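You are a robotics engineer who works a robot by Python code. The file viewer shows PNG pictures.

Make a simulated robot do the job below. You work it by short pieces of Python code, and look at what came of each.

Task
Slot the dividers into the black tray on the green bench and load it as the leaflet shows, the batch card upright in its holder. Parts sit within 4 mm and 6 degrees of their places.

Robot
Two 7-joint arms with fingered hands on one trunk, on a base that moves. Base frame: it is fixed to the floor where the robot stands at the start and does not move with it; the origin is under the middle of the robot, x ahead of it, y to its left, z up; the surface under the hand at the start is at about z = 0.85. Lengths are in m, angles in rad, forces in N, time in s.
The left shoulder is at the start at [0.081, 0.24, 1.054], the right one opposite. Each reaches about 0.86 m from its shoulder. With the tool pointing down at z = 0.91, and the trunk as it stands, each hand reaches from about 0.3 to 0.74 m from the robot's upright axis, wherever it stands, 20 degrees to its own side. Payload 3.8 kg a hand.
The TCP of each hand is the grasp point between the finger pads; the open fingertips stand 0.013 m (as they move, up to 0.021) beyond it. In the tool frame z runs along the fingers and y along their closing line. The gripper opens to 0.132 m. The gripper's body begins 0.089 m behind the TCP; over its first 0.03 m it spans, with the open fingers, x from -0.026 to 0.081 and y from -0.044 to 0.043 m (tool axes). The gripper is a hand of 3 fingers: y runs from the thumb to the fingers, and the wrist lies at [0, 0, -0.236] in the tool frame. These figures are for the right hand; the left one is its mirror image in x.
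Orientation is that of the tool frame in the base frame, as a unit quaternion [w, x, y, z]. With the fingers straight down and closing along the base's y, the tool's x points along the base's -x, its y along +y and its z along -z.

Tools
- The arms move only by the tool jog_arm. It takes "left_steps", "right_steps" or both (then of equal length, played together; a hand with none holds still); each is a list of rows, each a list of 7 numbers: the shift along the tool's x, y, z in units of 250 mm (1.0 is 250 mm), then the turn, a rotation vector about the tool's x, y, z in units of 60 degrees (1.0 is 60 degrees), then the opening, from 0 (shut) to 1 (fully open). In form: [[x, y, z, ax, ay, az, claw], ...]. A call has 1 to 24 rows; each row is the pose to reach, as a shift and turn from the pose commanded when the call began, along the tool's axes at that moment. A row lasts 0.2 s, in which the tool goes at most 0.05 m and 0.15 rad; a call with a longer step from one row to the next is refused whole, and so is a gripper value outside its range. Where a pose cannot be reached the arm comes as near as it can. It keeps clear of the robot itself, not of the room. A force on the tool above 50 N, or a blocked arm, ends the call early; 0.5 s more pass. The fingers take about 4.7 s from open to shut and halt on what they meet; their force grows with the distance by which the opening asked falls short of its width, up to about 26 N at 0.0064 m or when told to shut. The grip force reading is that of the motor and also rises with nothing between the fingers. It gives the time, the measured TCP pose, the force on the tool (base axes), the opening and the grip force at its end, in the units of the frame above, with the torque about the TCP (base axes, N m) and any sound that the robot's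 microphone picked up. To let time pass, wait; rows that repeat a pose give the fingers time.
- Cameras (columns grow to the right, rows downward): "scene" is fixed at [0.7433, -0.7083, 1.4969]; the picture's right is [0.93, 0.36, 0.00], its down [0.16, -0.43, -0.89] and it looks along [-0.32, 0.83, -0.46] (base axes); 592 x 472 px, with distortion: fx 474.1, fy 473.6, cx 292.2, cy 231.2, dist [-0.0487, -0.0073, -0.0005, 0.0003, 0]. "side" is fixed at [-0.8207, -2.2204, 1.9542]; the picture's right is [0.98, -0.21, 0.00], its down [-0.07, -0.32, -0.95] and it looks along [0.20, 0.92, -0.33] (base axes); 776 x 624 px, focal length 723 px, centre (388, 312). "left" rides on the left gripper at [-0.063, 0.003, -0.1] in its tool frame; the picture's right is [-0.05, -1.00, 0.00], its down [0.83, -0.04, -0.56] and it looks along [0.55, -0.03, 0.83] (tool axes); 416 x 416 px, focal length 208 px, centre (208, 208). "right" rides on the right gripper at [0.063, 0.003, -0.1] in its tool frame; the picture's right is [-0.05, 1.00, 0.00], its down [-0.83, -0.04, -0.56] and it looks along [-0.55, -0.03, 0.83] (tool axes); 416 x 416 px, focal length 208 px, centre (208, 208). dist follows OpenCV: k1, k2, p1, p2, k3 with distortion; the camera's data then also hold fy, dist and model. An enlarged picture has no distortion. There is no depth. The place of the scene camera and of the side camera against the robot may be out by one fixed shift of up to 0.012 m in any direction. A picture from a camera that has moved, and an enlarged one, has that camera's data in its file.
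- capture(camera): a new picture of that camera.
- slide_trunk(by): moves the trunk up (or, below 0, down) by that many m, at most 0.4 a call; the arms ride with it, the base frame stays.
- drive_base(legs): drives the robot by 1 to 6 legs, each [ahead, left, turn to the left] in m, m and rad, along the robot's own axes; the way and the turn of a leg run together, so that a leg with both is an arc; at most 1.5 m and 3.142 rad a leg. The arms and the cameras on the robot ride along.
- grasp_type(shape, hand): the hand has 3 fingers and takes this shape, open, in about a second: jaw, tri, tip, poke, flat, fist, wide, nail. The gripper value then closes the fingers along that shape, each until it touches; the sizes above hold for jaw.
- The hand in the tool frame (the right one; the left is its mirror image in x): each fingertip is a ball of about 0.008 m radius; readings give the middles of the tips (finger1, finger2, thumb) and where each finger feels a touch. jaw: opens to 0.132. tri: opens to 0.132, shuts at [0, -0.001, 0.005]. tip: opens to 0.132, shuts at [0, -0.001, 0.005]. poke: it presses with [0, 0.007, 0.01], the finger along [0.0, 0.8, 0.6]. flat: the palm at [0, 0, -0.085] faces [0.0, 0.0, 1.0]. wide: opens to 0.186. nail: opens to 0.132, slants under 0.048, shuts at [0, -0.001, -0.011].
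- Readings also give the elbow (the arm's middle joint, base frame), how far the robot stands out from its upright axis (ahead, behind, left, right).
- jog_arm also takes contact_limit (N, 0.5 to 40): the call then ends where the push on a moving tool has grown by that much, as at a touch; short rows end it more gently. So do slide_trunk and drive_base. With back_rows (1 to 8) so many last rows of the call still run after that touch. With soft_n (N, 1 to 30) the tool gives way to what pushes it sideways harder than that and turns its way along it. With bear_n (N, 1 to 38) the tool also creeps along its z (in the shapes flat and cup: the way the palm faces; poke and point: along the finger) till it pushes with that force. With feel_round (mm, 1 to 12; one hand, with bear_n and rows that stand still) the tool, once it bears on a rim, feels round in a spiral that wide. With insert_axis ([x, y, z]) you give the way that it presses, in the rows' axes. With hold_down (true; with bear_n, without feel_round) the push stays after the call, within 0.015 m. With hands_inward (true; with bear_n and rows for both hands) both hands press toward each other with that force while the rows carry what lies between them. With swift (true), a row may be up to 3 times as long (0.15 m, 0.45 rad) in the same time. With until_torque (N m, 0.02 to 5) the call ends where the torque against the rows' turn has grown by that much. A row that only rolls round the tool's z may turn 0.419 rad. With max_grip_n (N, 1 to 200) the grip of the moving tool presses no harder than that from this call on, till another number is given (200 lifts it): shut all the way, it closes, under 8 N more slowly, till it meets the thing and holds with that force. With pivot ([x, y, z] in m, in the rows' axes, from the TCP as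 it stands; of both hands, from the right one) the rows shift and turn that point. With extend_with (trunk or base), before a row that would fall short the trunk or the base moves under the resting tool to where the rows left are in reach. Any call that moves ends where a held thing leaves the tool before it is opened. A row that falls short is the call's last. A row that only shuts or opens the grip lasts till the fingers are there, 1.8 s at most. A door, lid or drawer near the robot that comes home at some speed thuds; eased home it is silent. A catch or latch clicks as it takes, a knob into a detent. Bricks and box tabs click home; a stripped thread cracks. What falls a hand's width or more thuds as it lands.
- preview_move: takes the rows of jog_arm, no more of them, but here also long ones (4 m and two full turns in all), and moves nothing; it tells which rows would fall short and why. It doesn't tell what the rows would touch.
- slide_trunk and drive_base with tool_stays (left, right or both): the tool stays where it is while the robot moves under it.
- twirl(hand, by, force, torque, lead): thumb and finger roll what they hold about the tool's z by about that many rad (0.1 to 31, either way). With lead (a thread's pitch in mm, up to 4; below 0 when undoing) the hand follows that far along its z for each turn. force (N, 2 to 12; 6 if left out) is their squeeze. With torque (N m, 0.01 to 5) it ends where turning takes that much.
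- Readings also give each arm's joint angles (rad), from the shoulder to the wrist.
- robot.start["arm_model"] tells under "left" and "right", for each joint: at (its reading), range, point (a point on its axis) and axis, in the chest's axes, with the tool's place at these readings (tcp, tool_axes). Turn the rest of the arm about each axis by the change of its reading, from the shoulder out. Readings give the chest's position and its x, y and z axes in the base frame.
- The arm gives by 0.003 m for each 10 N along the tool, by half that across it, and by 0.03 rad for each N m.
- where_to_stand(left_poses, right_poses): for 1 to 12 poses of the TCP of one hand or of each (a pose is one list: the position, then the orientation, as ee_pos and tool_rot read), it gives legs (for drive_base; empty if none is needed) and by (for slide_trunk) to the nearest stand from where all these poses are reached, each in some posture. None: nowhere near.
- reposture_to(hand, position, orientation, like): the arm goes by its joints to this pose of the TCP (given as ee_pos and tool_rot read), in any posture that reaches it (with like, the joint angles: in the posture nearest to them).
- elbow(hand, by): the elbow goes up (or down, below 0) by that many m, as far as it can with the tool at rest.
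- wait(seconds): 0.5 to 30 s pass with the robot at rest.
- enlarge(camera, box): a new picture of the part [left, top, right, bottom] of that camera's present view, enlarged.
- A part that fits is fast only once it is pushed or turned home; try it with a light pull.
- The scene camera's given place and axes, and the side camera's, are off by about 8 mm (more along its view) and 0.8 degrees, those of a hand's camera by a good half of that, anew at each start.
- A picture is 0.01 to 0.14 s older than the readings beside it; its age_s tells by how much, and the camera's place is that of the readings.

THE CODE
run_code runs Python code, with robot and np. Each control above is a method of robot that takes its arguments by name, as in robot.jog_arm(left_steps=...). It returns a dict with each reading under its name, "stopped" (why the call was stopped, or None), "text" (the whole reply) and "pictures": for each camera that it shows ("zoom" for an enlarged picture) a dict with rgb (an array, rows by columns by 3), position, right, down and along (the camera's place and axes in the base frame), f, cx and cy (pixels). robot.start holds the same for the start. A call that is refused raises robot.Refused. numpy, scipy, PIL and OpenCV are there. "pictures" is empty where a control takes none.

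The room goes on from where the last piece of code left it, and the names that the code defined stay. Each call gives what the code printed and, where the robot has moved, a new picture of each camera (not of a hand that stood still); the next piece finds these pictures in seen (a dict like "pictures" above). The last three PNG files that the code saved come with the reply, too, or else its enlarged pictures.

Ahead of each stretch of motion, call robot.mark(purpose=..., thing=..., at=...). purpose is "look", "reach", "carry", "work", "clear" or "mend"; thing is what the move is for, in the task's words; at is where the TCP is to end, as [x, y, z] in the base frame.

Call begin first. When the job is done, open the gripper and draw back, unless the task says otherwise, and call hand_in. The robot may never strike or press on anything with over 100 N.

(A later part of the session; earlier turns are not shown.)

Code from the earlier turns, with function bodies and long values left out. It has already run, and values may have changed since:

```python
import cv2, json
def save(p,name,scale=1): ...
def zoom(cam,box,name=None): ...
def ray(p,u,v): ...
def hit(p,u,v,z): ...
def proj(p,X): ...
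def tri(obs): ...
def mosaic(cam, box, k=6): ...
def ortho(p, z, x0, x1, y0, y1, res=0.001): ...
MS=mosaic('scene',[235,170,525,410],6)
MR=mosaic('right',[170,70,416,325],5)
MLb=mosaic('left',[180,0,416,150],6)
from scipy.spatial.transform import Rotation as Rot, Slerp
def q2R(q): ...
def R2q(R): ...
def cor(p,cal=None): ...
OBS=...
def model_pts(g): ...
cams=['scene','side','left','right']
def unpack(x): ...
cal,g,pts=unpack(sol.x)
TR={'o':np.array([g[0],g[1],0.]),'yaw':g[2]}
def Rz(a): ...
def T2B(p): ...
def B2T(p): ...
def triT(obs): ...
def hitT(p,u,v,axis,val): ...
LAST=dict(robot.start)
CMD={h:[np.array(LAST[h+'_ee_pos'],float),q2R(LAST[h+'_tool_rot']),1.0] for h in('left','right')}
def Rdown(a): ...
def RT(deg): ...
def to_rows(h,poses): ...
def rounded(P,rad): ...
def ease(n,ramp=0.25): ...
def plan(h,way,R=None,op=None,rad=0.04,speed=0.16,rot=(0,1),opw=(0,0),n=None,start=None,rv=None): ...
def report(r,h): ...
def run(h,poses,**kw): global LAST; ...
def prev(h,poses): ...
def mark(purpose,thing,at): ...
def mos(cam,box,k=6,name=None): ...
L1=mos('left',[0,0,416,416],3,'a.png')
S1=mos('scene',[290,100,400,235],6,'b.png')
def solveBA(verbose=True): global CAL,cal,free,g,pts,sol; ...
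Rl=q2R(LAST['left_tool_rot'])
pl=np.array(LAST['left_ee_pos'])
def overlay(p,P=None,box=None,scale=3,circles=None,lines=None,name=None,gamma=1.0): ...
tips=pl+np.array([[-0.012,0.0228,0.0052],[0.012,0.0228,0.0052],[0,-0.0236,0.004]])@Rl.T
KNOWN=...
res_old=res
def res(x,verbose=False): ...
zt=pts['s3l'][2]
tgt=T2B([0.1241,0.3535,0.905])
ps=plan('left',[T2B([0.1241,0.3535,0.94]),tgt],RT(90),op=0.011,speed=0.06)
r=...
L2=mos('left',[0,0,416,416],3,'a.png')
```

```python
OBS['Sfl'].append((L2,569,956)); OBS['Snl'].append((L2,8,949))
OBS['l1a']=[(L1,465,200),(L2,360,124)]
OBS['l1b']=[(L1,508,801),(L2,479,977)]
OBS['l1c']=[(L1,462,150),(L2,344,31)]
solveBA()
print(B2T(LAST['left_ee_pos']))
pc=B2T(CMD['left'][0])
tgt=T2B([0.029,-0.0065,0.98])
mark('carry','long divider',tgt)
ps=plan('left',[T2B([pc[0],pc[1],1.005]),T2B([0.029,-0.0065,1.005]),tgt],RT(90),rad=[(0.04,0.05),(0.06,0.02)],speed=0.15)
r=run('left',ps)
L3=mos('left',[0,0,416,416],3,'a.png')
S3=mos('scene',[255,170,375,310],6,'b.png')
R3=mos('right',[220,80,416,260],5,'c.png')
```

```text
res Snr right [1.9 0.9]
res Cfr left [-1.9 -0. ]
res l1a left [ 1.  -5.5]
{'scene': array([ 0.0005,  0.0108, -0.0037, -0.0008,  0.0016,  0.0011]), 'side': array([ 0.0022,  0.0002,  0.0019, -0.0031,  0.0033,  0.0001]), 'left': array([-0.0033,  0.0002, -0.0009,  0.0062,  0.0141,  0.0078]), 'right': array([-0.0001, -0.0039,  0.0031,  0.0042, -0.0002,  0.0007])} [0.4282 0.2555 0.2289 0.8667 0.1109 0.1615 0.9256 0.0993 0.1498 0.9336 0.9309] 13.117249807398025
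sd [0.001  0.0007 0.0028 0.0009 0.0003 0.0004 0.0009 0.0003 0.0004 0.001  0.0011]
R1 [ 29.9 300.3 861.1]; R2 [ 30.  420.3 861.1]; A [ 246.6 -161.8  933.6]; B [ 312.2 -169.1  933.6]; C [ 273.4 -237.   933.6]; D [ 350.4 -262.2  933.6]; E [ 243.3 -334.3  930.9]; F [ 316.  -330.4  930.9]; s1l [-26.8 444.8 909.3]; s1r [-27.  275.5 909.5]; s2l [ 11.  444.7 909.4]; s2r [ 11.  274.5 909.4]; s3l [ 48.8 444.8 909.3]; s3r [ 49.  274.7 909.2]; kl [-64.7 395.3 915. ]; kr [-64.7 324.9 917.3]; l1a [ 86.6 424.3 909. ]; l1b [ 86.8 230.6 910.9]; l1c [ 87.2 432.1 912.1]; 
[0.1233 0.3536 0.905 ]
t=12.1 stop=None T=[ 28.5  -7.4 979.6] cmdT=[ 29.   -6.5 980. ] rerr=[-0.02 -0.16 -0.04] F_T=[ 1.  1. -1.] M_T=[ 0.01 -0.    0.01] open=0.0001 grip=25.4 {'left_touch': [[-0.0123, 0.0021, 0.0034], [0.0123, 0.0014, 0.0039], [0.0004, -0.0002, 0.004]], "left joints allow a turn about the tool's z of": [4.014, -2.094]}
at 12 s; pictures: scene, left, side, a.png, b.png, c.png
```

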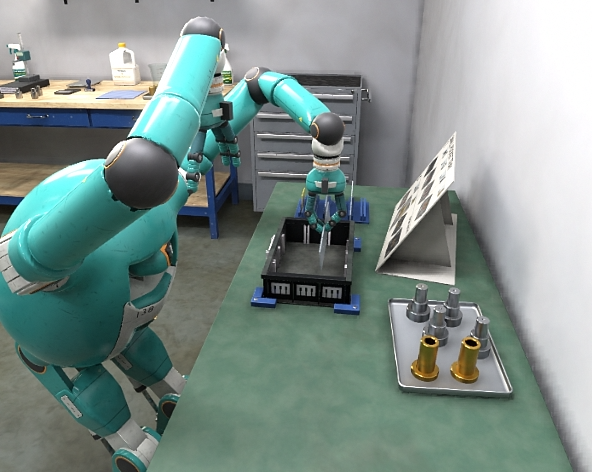

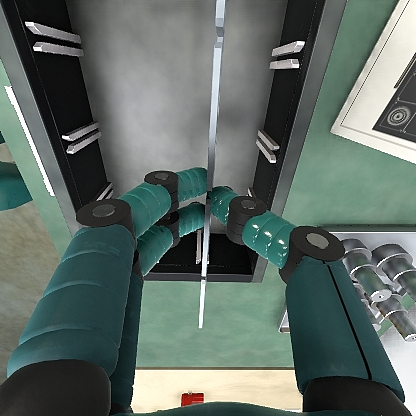

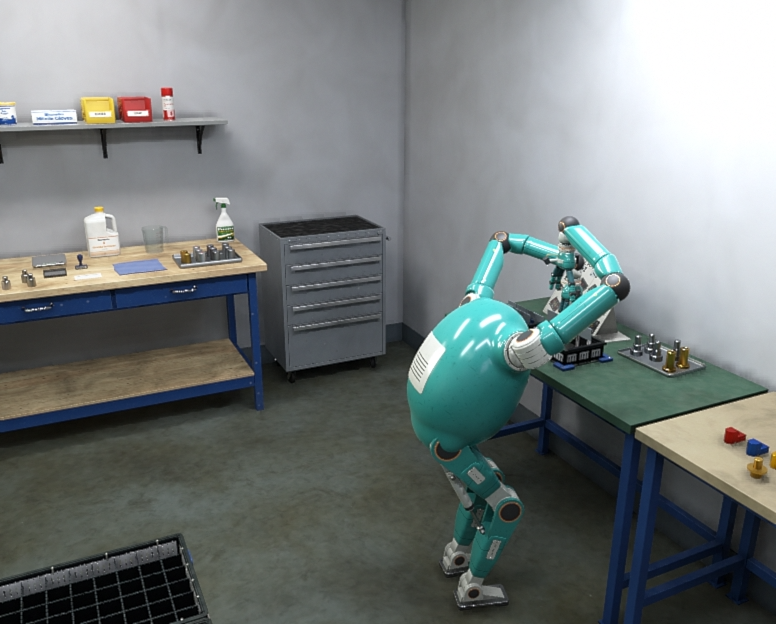

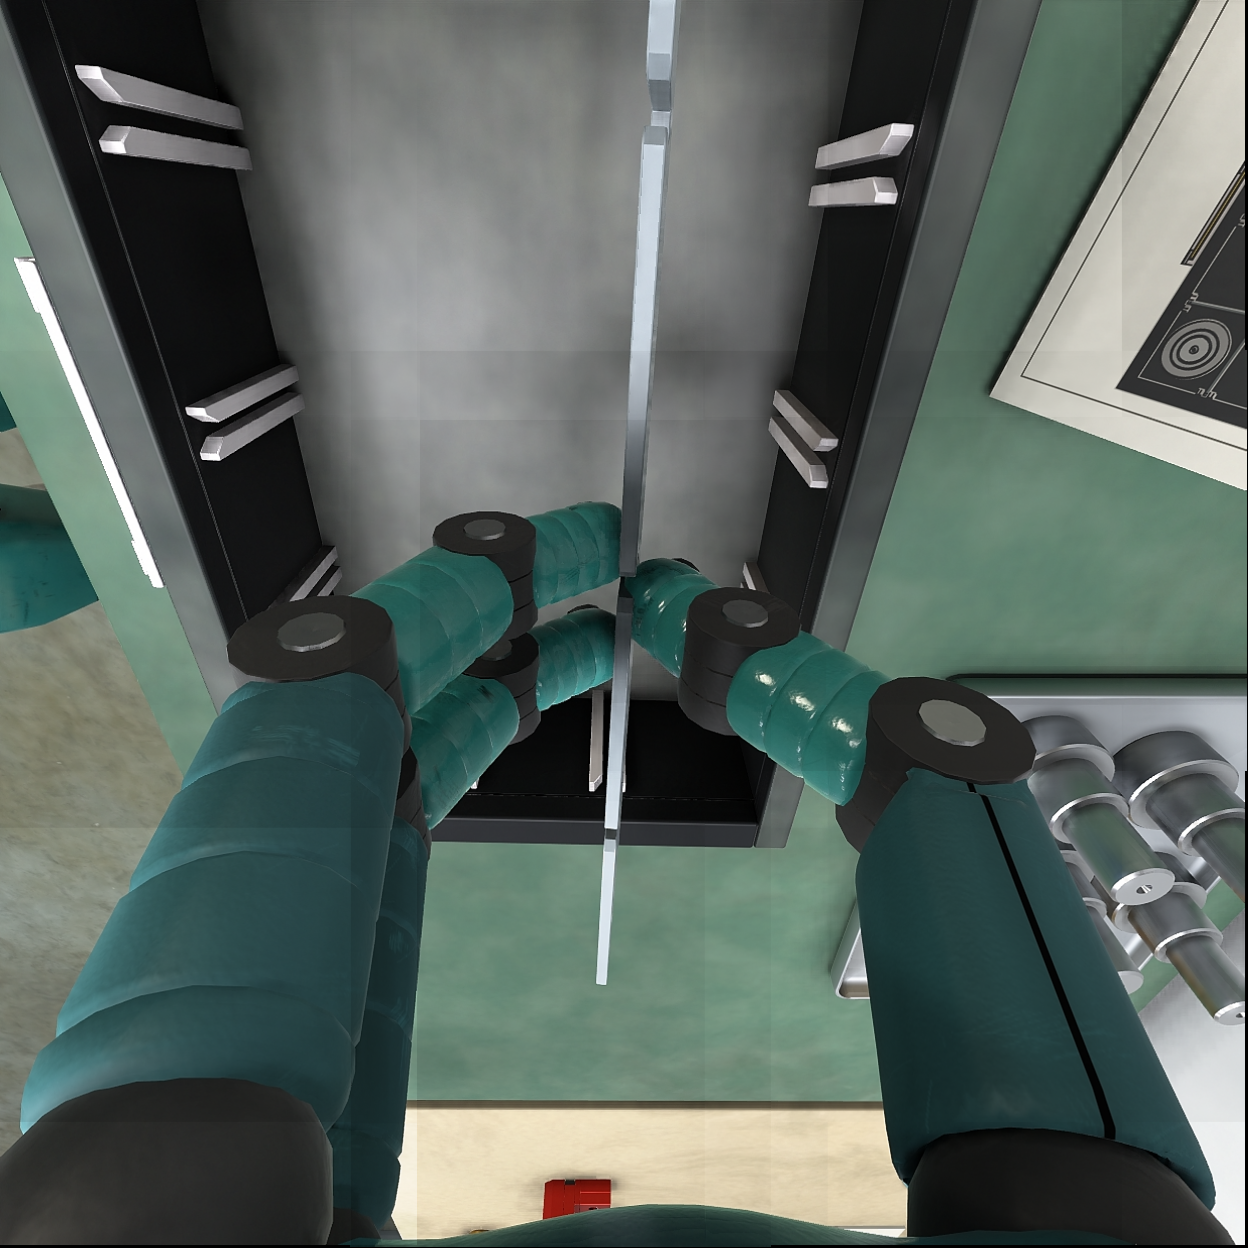

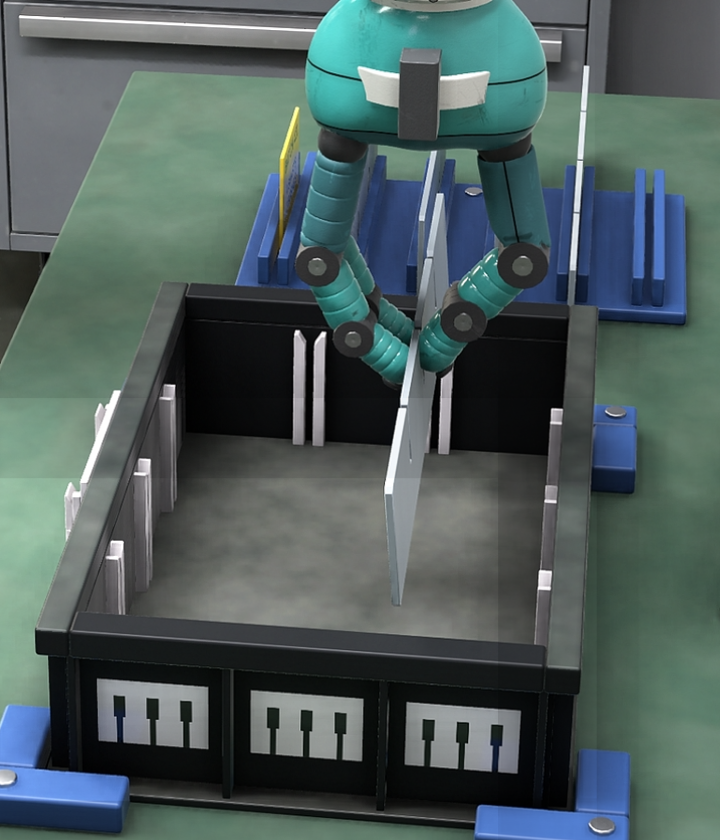

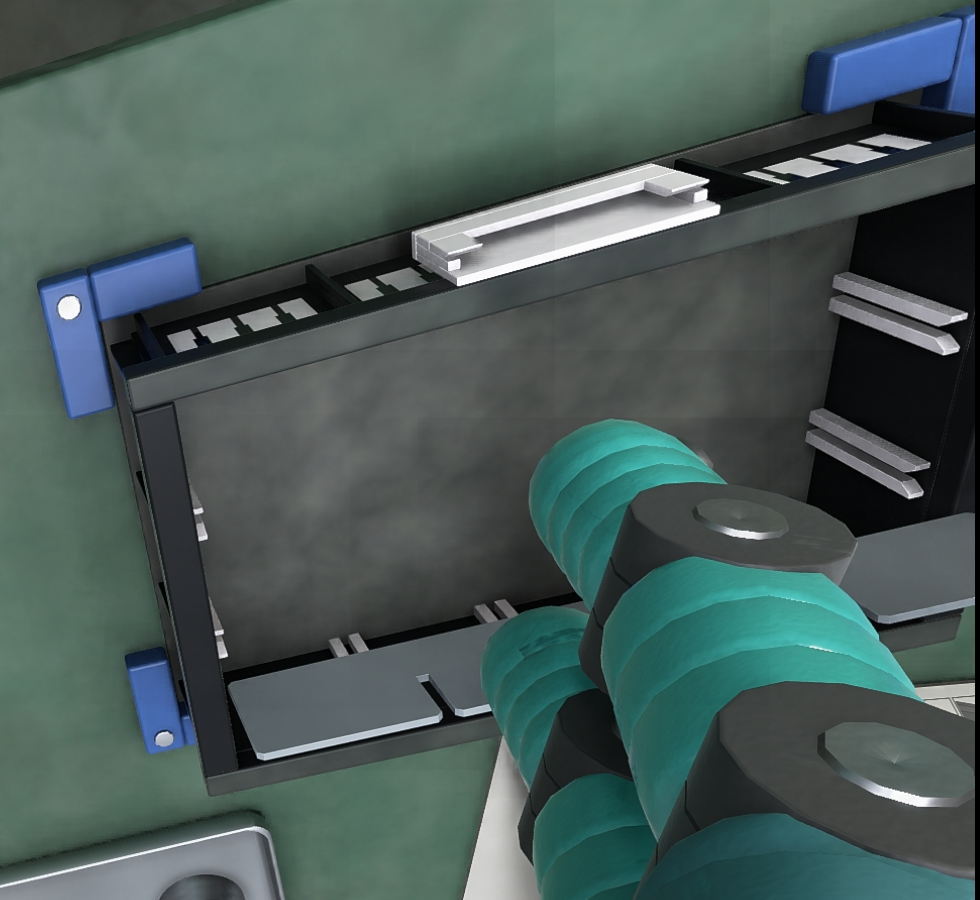

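```python
for k in ['l1a','l1c']: OBS.pop(k); pts.pop(k)
OBS['Cfr'].append((L3,786,848)); OBS['A'].append((L3,1145,888))
OBS['gn1a']=[(L3,89,72),(MLb,499,621)]
OBS['gn1b']=[(L3,112,146),(MLb,538,615)]
OBS['gn2a']=[(L3,197,410),(MLb,743,574)]
OBS['gn2b']=[(L3,211,457),(MLb,785,567)]
OBS['hl']=[(L3,15,257),(MLb,633,680),(MR,969,256)]
OBS['hr']=[(L3,152,587),(MLb,929,623),(MR,708,327)]
solveBA()
zg=np.mean([pts[k][2] for k in ['gn1a','gn1b','gn2a','gn2b']])
for u,v in [(904,130),(887,198),(829,441),(818,484),(593,788),(623,789)]: print(hitT(L3,u,v,2,zg))
print('divider')
print('right top',triT([(S3,388,483),(R3,262,756),(L3,601.5,984)]))
print('right slot top (right side)',triT([(S3,403,409),(R3,437,720),(L3,609.5,851)]))
print('right bottom',triT([(S3,397,604),(R3,230,688)]))
print('left slot bottom',triT([(S3,435,307),(L3,660,118)]))
print('left slot top',triT([(S3,429,261),(L3,654,145)]), triT([(S3,431,252),(L3,659,53)]))
print(B2T(LAST['left_ee_pos']))
save(R3['rgb'][640:800,200:500],'a.png',4); save(S3['rgb'][180:620,340:480],'b.png',3); save(R3['rgb'][490:640,830:980],'c.png',4)
```

```text
res Snr right [1.9 1. ]
res Cnr right [-1.4 -1.9]
res hl left [0.1 2.4]
{'scene': array([-0.0022,  0.0101,  0.0006, -0.0006,  0.0036,  0.0028]), 'side': array([ 0.0031, -0.0005,  0.0065, -0.0028,  0.0028,  0.0017]), 'left': array([-0.0036, -0.    , -0.0001,  0.0053,  0.0119,  0.0097]), 'right': array([ 0.0025, -0.0032,  0.002 ,  0.0082, -0.0027,  0.0015])} [0.427  0.2566 0.2268 0.8669 0.1105 0.161  0.926  0.0991 0.1494 0.9335 0.9309] 12.997519608431354
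sd [0.0004 0.0005 0.0013 0.0009 0.0002 0.0004 0.0009 0.0002 0.0003 0.0009 0.001 ]
R1 [ 29.9 299.1 861.7]; R2 [ 30.2 418.9 861.7]; A [ 245.9 -161.2  933.5]; B [ 311.4 -168.5  933.5]; C [ 272.7 -236.3  933.5]; D [ 349.5 -261.5  933.5]; E [ 242.6 -333.5  930.9]; F [ 315.1 -329.6  930.9]; s1l [-26.5 443.4 909.7]; s1r [-26.8 274.4 910. ]; s2l [ 11.4 443.1 909.8]; s2r [ 11.1 273.4 909.8]; s3l [ 49.  443.1 909.8]; s3r [ 49.  273.6 909.6]; kl [-64.4 394.1 915.5]; kr [-64.4 323.7 917.7]; l1b [ 86.4 229.  910.2]; gn1a [-83.4  72.3 912.6]; gn1b [-84.3  60.6 911. ]; gn2a [-83.6   5.4 912. ]; gn2b [-84.3  -6.9 910.9]; hl [-102.6   39.4  926.1]; hr [-102.6  -40.2  926.1]; 
[ 84.8  72.2 911.6]
[ 84.6  60.1 911.6]
[ 84.3   5.2 911.6]
[ 84.   -7.1 911.6]
[  23.2 -134.2  911.6]
[  35.  -134.3  911.6]
divider
right top (array([  27.3, -133.4,  987. ]), array([0.8, 0.7, 0.6]))
right slot top (right side) (array([ 27.8, -73.3, 986.1]), array([0. , 0.5, 0.5]))
right bottom (array([  32. , -134.9,  938.7]), array([0., 0.]))
left slot bottom (array([ 30.1,  66.3, 961.4]), array([0.7, 0.7]))
left slot top (array([ 27.7,  61.2, 985.1]), array([0.1, 0.1])) (array([ 27.8,  69.6, 985.4]), array([0.3, 0.3]))
[ 0.0294 -0.0087  0.9796]
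at 12 s; pictures: a.png, b.png, c.png
```

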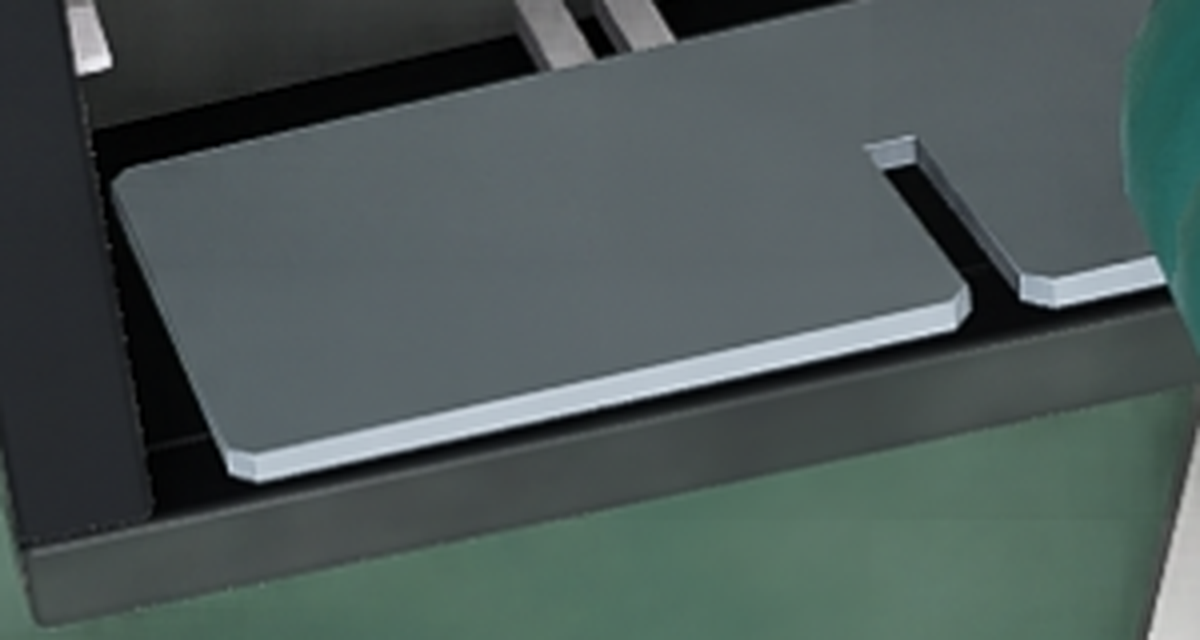

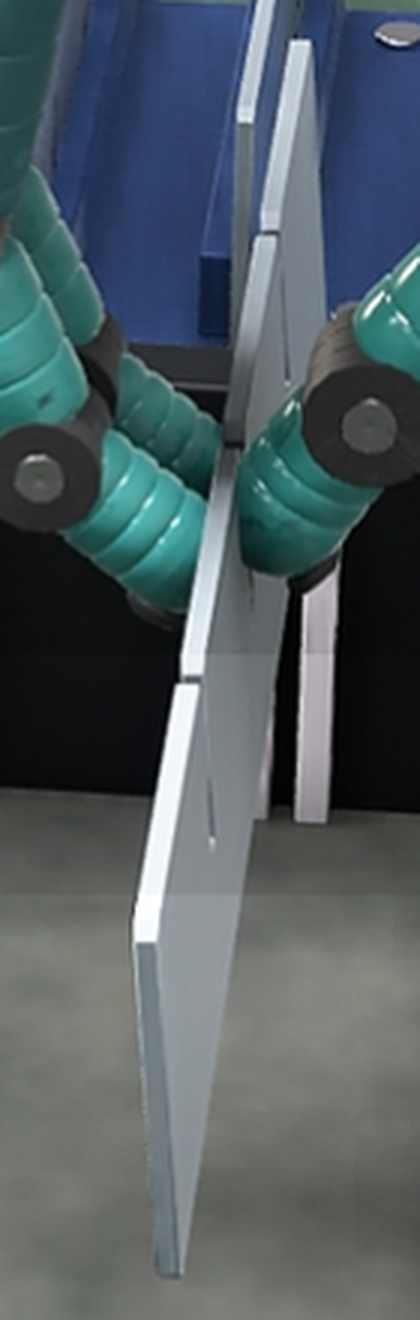

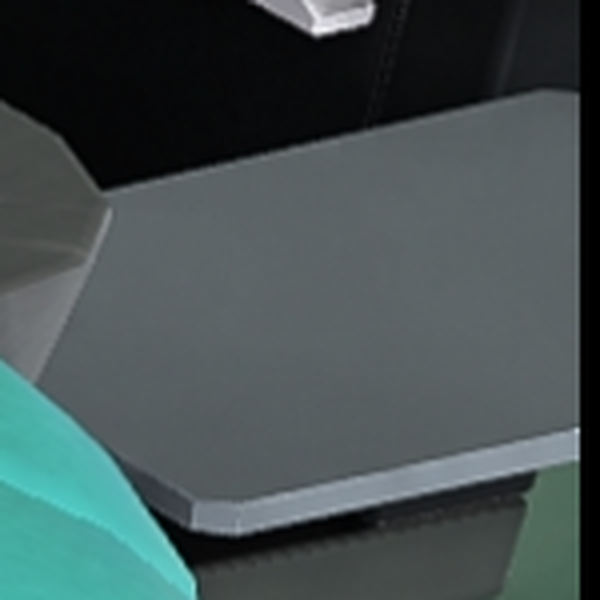

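```python
def RotT(rv_deg): return Rot.from_rotvec(Rz(TR['yaw'])@np.radians(rv_deg)).as_matrix()
print(B2T(CMD['left'][0]))
Rg=RotT([0.3,5.5,0])@CMD['left'][1]
pT=B2T(CMD['left'][0])+[0.0008,0.0009,0]; pT[2]=0.972
mark('carry','long divider',T2B([pT[0],pT[1],0.90]))
r=run('left',plan('left',[T2B(pT)],Rg,n=3))
L4=mos('left',[140,0,280,340],3,'a.png')
S4=mos('scene',[255,170,375,310],6,'b.png')
R4=mos('right',[220,80,416,260],5,'c.png')
```

```text
[ 0.0299 -0.0078  0.98  ]
t=12.9 stop=None T=[ 29.8  -7.8 972.4] cmdT=[ 30.7  -6.9 972. ] rerr=[-0.01  0.02 -0.19] F_T=[-0.2  0.  -0.1] M_T=[0.01 0.04 0.02] open=0.0001 grip=26.2 {'left_touch': [[-0.0115, 0.0025, 0.0042], [0.0123, 0.002, 0.0041], [0.0004, -0.001, 0.0036]], "left joints allow a turn about the tool's z of": [4.014, -2.094]}
at 13 s; pictures: scene, left, side, a.png, b.png, c.png
```

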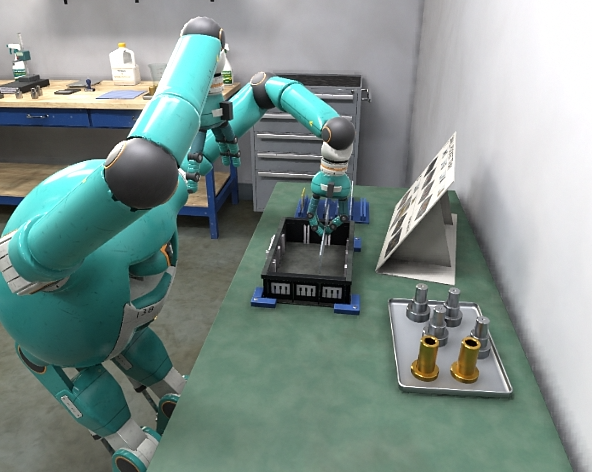

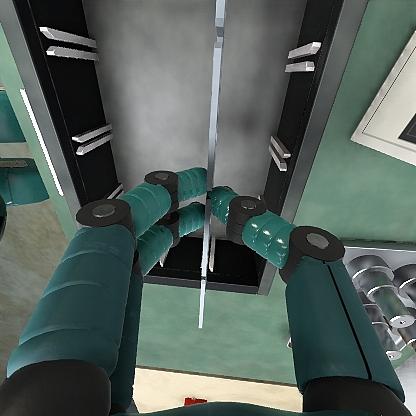

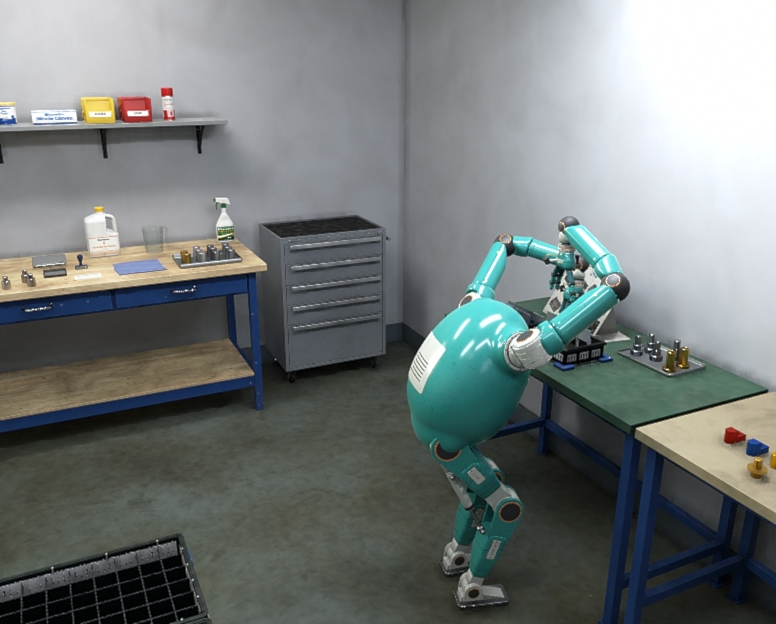

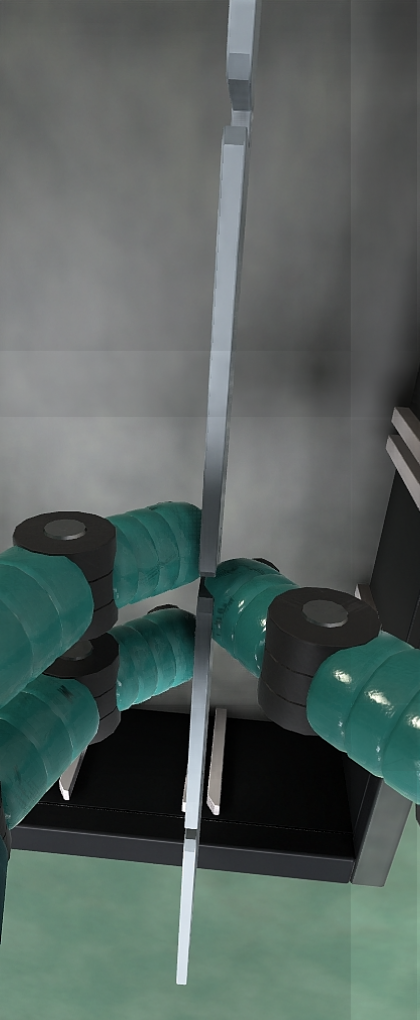

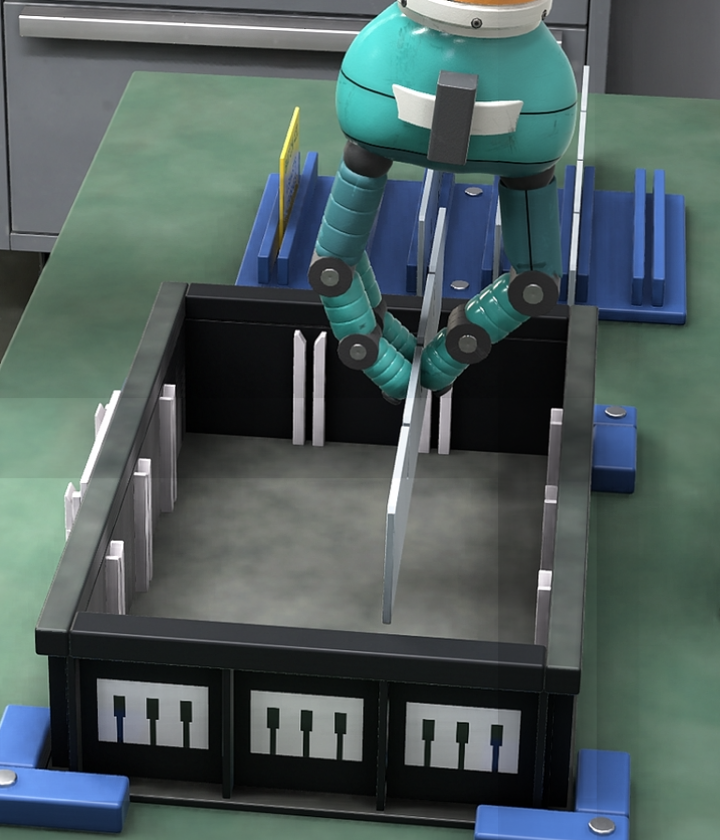

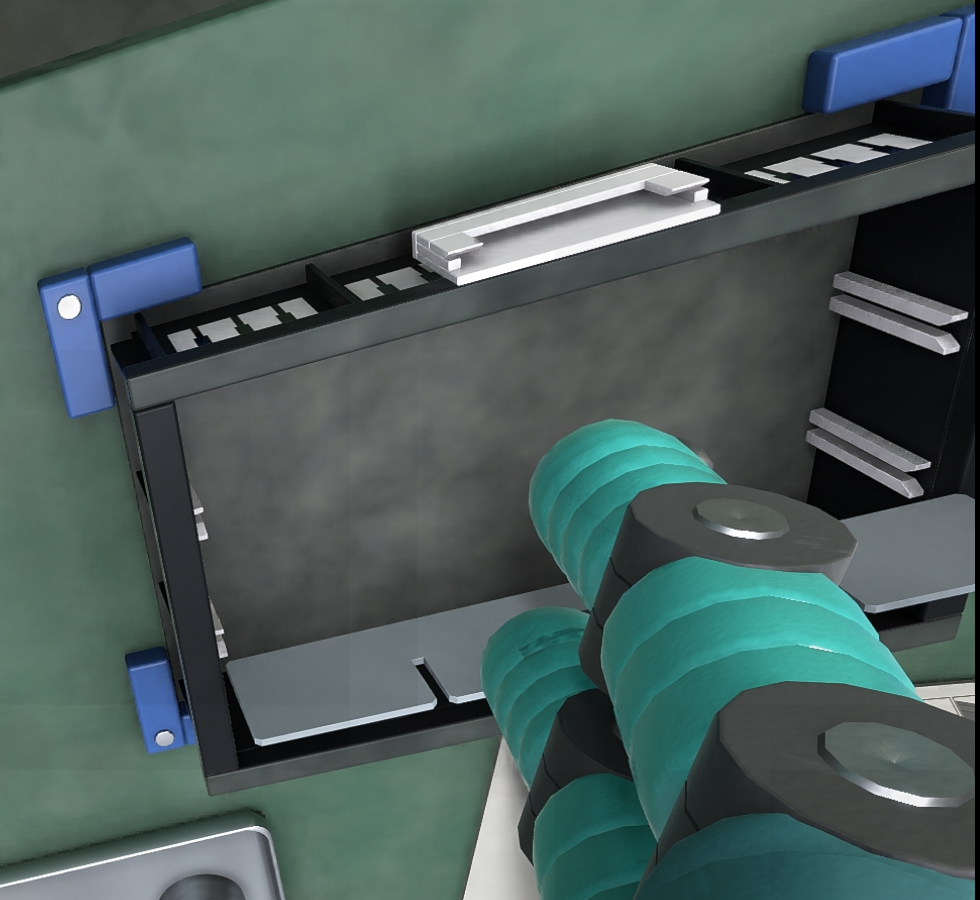

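```python
print('right top',hitT(S4,390,514,1,-0.134),'right bottom',hitT(S4,387,622,1,-0.134),'left top',hitT(S4,442,208,1,0.132))
print('guide L',hitT(MS,555,450,1,0.129),hitT(MS,429,443,1,0.129))
print('R cam ends',hitT(R4,226,666,0,0.0275),hitT(R4,229,661,0,0.0275),hitT(R4,962,493,0,0.0275),hitT(R4,418,658,0,0.0275))
print('inner rim', hitT(R4,236,767,2,g[6]),hitT(R4,174,403,2,g[6]))
print('L4 guides',hitT(L4,215,811,2,zg),hitT(L4,185,809,2,zg))
```

```text
right top [  28.3 -134.   975.6] right bottom [  28.4 -134.   930. ] left top [ 28.7 132.  978.1]
guide L [ 29.5 129.  858.3] [-28.5 129.  857.6]
R cam ends [  27.5 -134.   930.2] [  27.5 -132.2  927.4] [ 27.5 134.4 927.6] [ 27.5 -67.2 951.9]
inner rim [  85.6 -136.5  926. ] [ -86.  -135.9  926. ]
L4 guides [  35.1 -136.1  911.6] [  23.5 -136.6  911.6]
at 13 s; pictures: none, as the robot has not moved
```

```python
pT=B2T(CMD['left'][0])+[0.0007,0,0]
a=pT.copy();a[2]=0.96; b=pT.copy(); b[2]=0.898
mark('carry','long divider',T2B(b))
r=run('left',plan('left',[T2B(a),T2B(b)],n=16),contact_limit=6)
S5=mos('scene',[255,170,375,310],6,'b.png')
R5=mos('right',[220,80,416,260],5,'c.png')
```

```text
t=16.5 stop=None T=[ 31.   -6.3 899.2] cmdT=[ 31.4  -6.9 898. ] rerr=[ 0.07 -0.07 -0.03] F_T=[-0.7  0.5  2.4] M_T=[ 0.01 -0.02  0.01] open=0.0 grip=25.8 {'left_touch': [[-0.0124, 0.0023, 0.0043], [0.0116, 0.0015, 0.004], [0.0005, -0.0012, 0.0045]], "left joints allow a turn about the tool's z of": [4.014, -2.094]}
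at 17 s; pictures: scene, left, side, b.png, c.png
```

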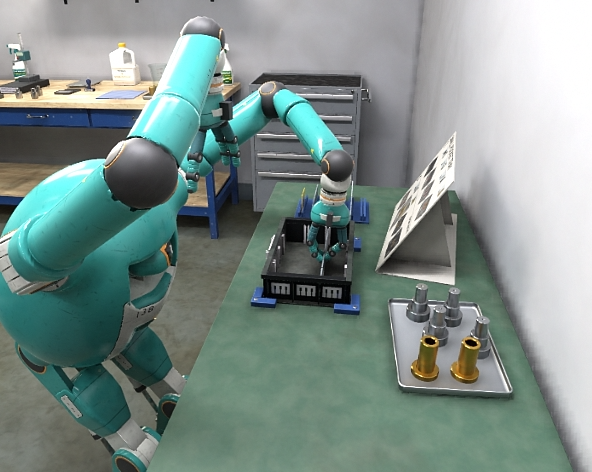

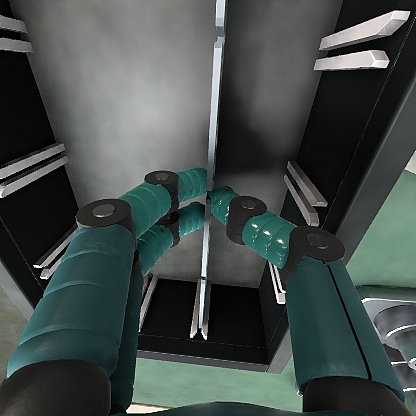

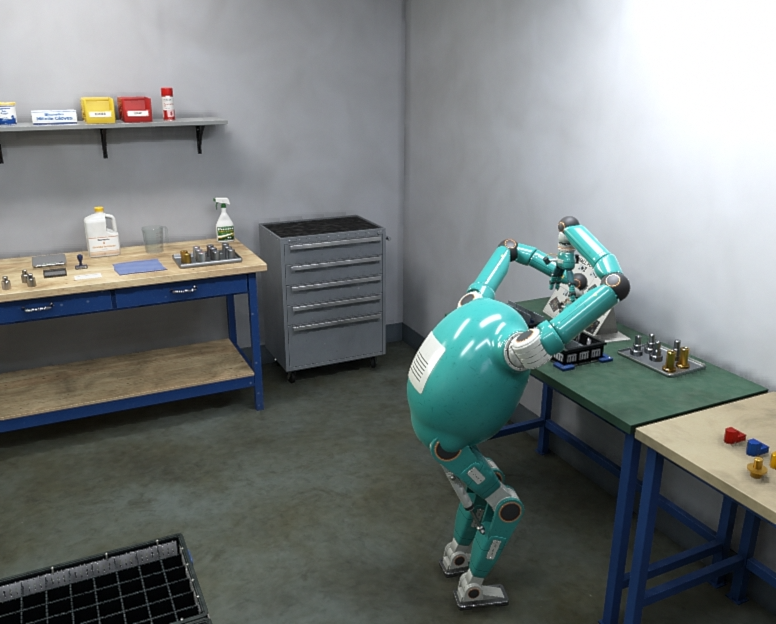

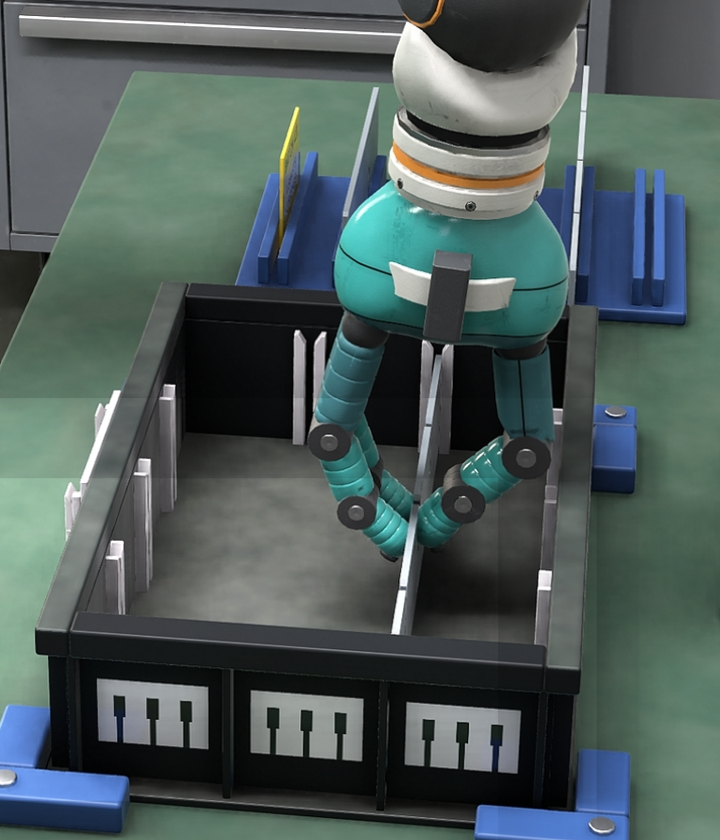

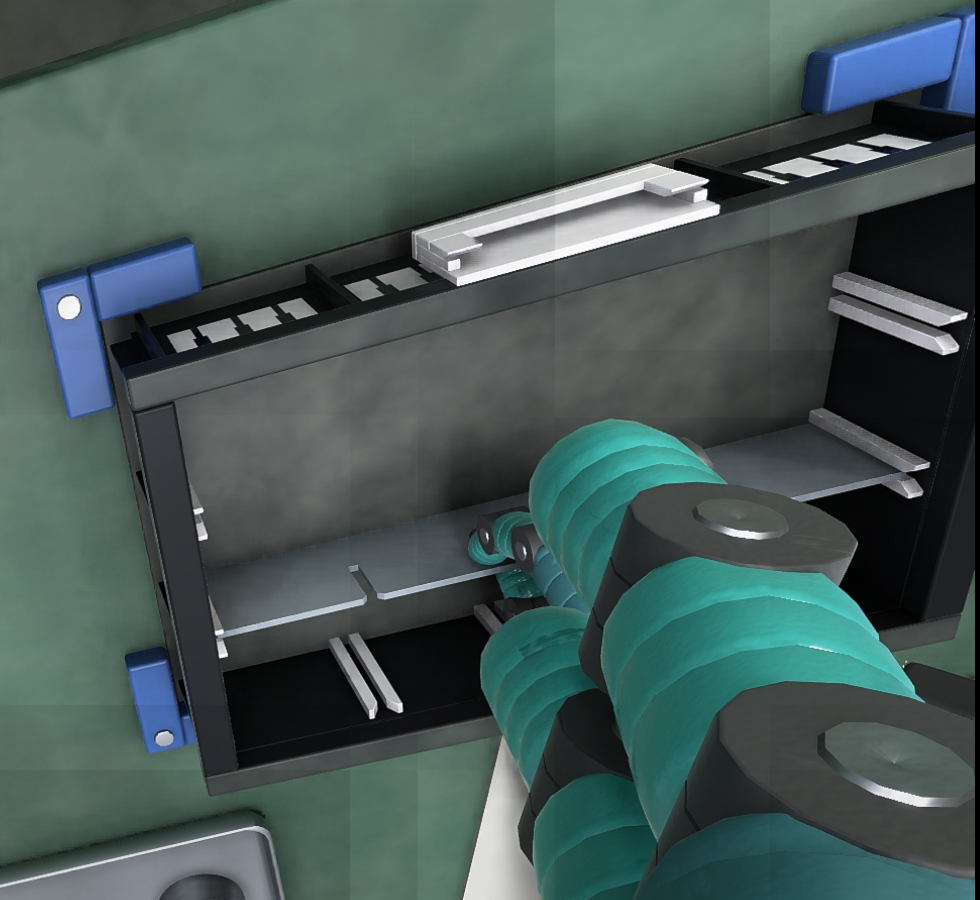

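```python
zt=0.9097
H=[hitT(L1,u,v,2,zt) for u,v in [(640,163),(638,211),(624,467),(622,497),(605,804),(462,150),(465,200),(483,462),(508,801)]]
print(np.array(H)); print(hitT(S5,586,67,2,zt),hitT(S5,573,270,2,zt))
uu=(H[5][0]+H[8][0])/2000; vv=(H[2][1]+H[3][1])/2000
p,Rc,_=CMD['left']; pT=B2T(p)
mark('clear','long divider',T2B([pT[0],pT[1],0.96]))
r=run('left',[(p,Rc,0.011/0.132)])
tgt=T2B([uu,vv-0.0065,0.935])
mark('reach','long divider',tgt)
r=run('left',plan('left',[T2B([pT[0],pT[1],0.965]),T2B([uu,vv-0.0065,0.965]),tgt],RT(90),rad=[(0.04,0.06),(0.07,0.025)],speed=0.18,rot=(0.1,0.8)))
L6=mos('left',[100,0,300,340],3,'a.png')
S6=mos('scene',[255,150,375,310],6,'b.png')
```

```text
[[124.  430.3 909.7]
 [124.1 421.8 909.7]
 [124.1 363.6 909.7]
 [124.  355.  909.7]
 [123.9 228.  909.7]
 [ 86.3 430.5 909.7]
 [ 86.2 421.8 909.7]
 [ 86.  363.2 909.7]
 [ 86.2 228.4 909.7]]
[ 87.1 490.6 909.7] [ 87.3 221.9 909.7]
t=17.8 stop=None T=[ 30.1  -8.  897.9] cmdT=[ 31.4  -6.9 898. ] rerr=[-0.01  0.02 -0.02] F_T=[-0.5  0.1  0.4] M_T=[0.   0.01 0.  ] open=0.0119 grip=0.1 {'left_mean force': [-0.12, 0.31, 1.56], 'right_mean force': [0.13, -0.21, 0.08], "left joints allow a turn about the tool's z of": [4.014, -2.094]}
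t=21.2 stop=None T=[ 84.6 352.1 934.3] cmdT=[ 86.3 352.8 935. ] rerr=[0.09 0.07 0.08] F_T=[0.3 0.  0.3] M_T=[-0.03 -0.    0.04] open=0.0122 grip=0.1 {"left joints allow a turn about the tool's z of": [2.967, -2.793]}
at 21 s; pictures: scene, left, side, a.png, b.png
```

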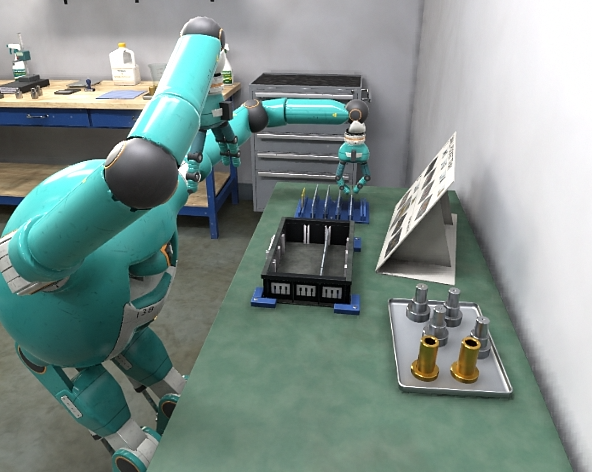

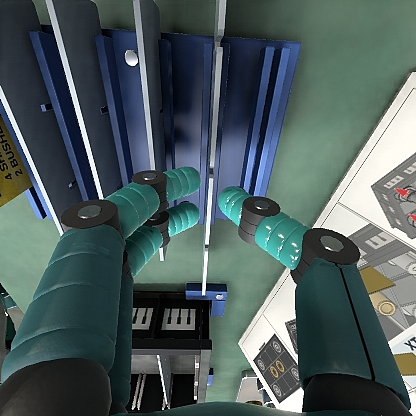

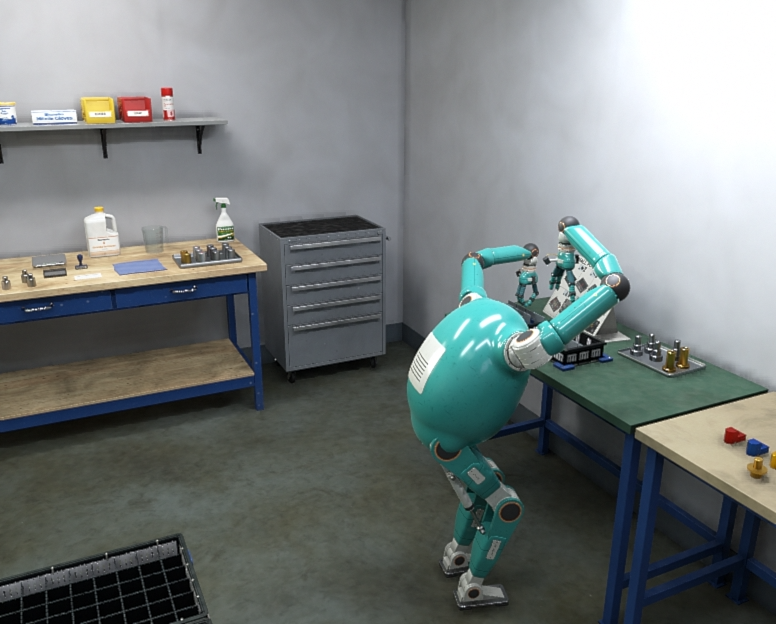

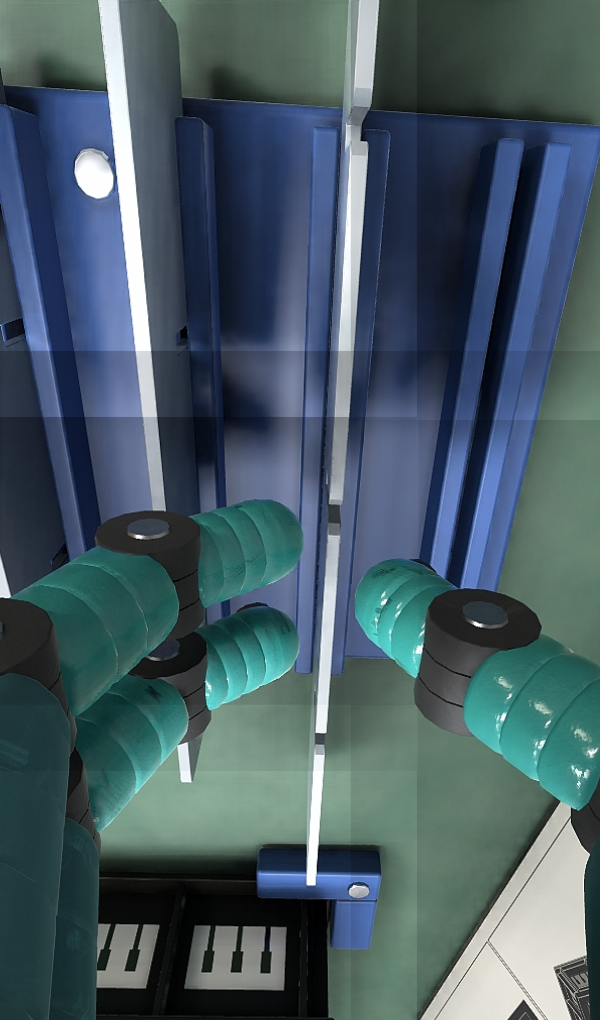

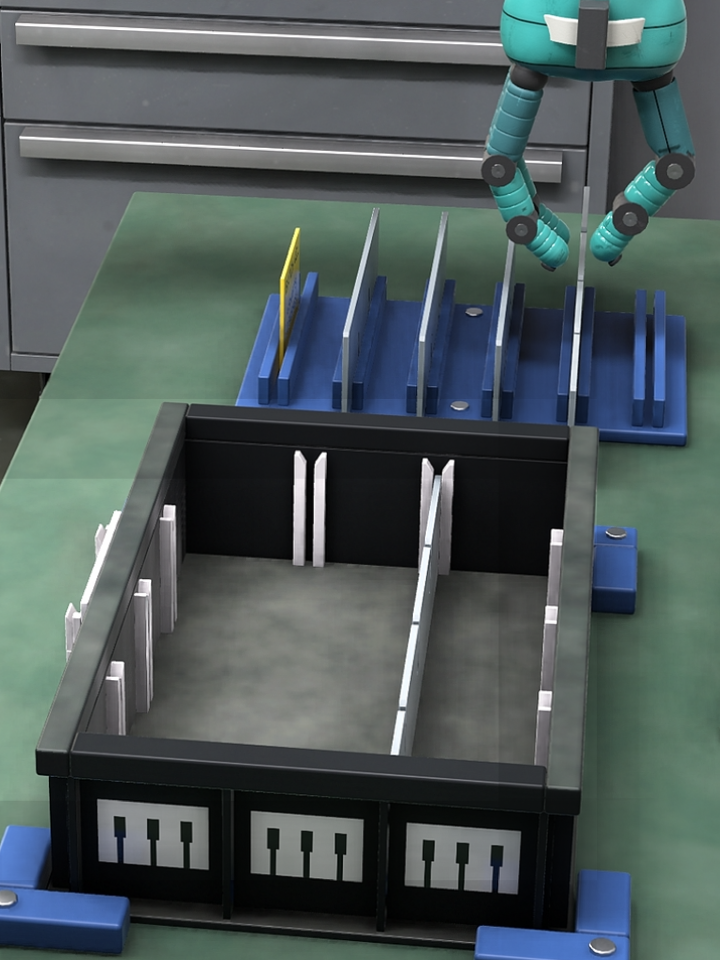

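```python
H=np.array([hitT(L6,u,v,2,zt) for u,v in [(362,88),(359,155),(335,503),(333,535),(311,885)]])
me=B2T(LAST['left_ee_pos'])*1000
print(H,me)
du=H[:,0].mean()-me[0]; dv=(H[2,1]+H[3,1])/2-6.5-me[1]
print(du,dv)
pT=B2T(CMD['left'][0])+[du/1000-0.0002,dv/1000,0]; pT[2]=0.905
tgt=T2B(pT)
mark('reach','long divider',tgt)
r=run('left',plan('left',[T2B([pT[0],pT[1],0.922]),tgt],speed=0.05)+[(tgt,RT(90),0.)])
assert r['left_finger_force']>15 and not r['stopped']
Rg=RotT([0.3,5.5,0])@RT(90)
tgt=T2B([-0.0288+0.0023,-0.0069,0.975])
mark('carry','long divider',tgt)
r=run('left',plan('left',[T2B([pT[0],pT[1],1.005]),T2B([-0.0265,-0.0069,1.005]),tgt],Rg,rad=[(0.03,0.04),(0.06,0.025)],speed=0.15,rot=(0.2,0.9)))
L7=mos('left',[0,0,416,340],3,'a.png')
S7=mos('scene',[255,170,375,310],6,'b.png')
R7=mos('right',[220,80,416,260],5,'c.png')
```

```text
[[ 85.5 431.  909.7]
 [ 85.7 422.7 909.7]
 [ 85.4 363.3 909.7]
 [ 85.4 355.8 909.7]
 [ 85.5 228.5 909.7]] [ 84.5907 352.0615 934.3   ]
0.9092672615161348 0.9885030656589606
t=23.6 stop=None T=[ 85.5 352.2 905.5] cmdT=[ 87.  353.8 905. ] rerr=[0.02 0.16 0.08] F_T=[-0.4  0.1  0.3] M_T=[ 0.    0.01 -0.02] open=0.0021 grip=26.4 {'left_touch': [[-0.0126, 0.003, 0.0043], [0.0119, 0.0024, 0.0047], [-0.0003, -0.0006, 0.0024]], "left joints allow a turn about the tool's z of": [2.967, -2.967]}
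t=27.9 stop=None T=[-28.1  -7.1 974.8] cmdT=[-26.5  -6.9 975. ] rerr=[-0.02 -0.15 -0.07] F_T=[ 0.7 -0.3 -0.7] M_T=[-0.01  0.02 -0.01] open=0.0021 grip=26.1 {'left_touch': [[-0.0122, 0.0026, 0.004], [0.012, 0.0005, 0.0036], [0.0001, -0.0012, 0.0032]], "left joints allow a turn about the tool's z of": [4.189, -2.094]}
at 28 s; pictures: scene, left, side, a.png, b.png, c.png
```

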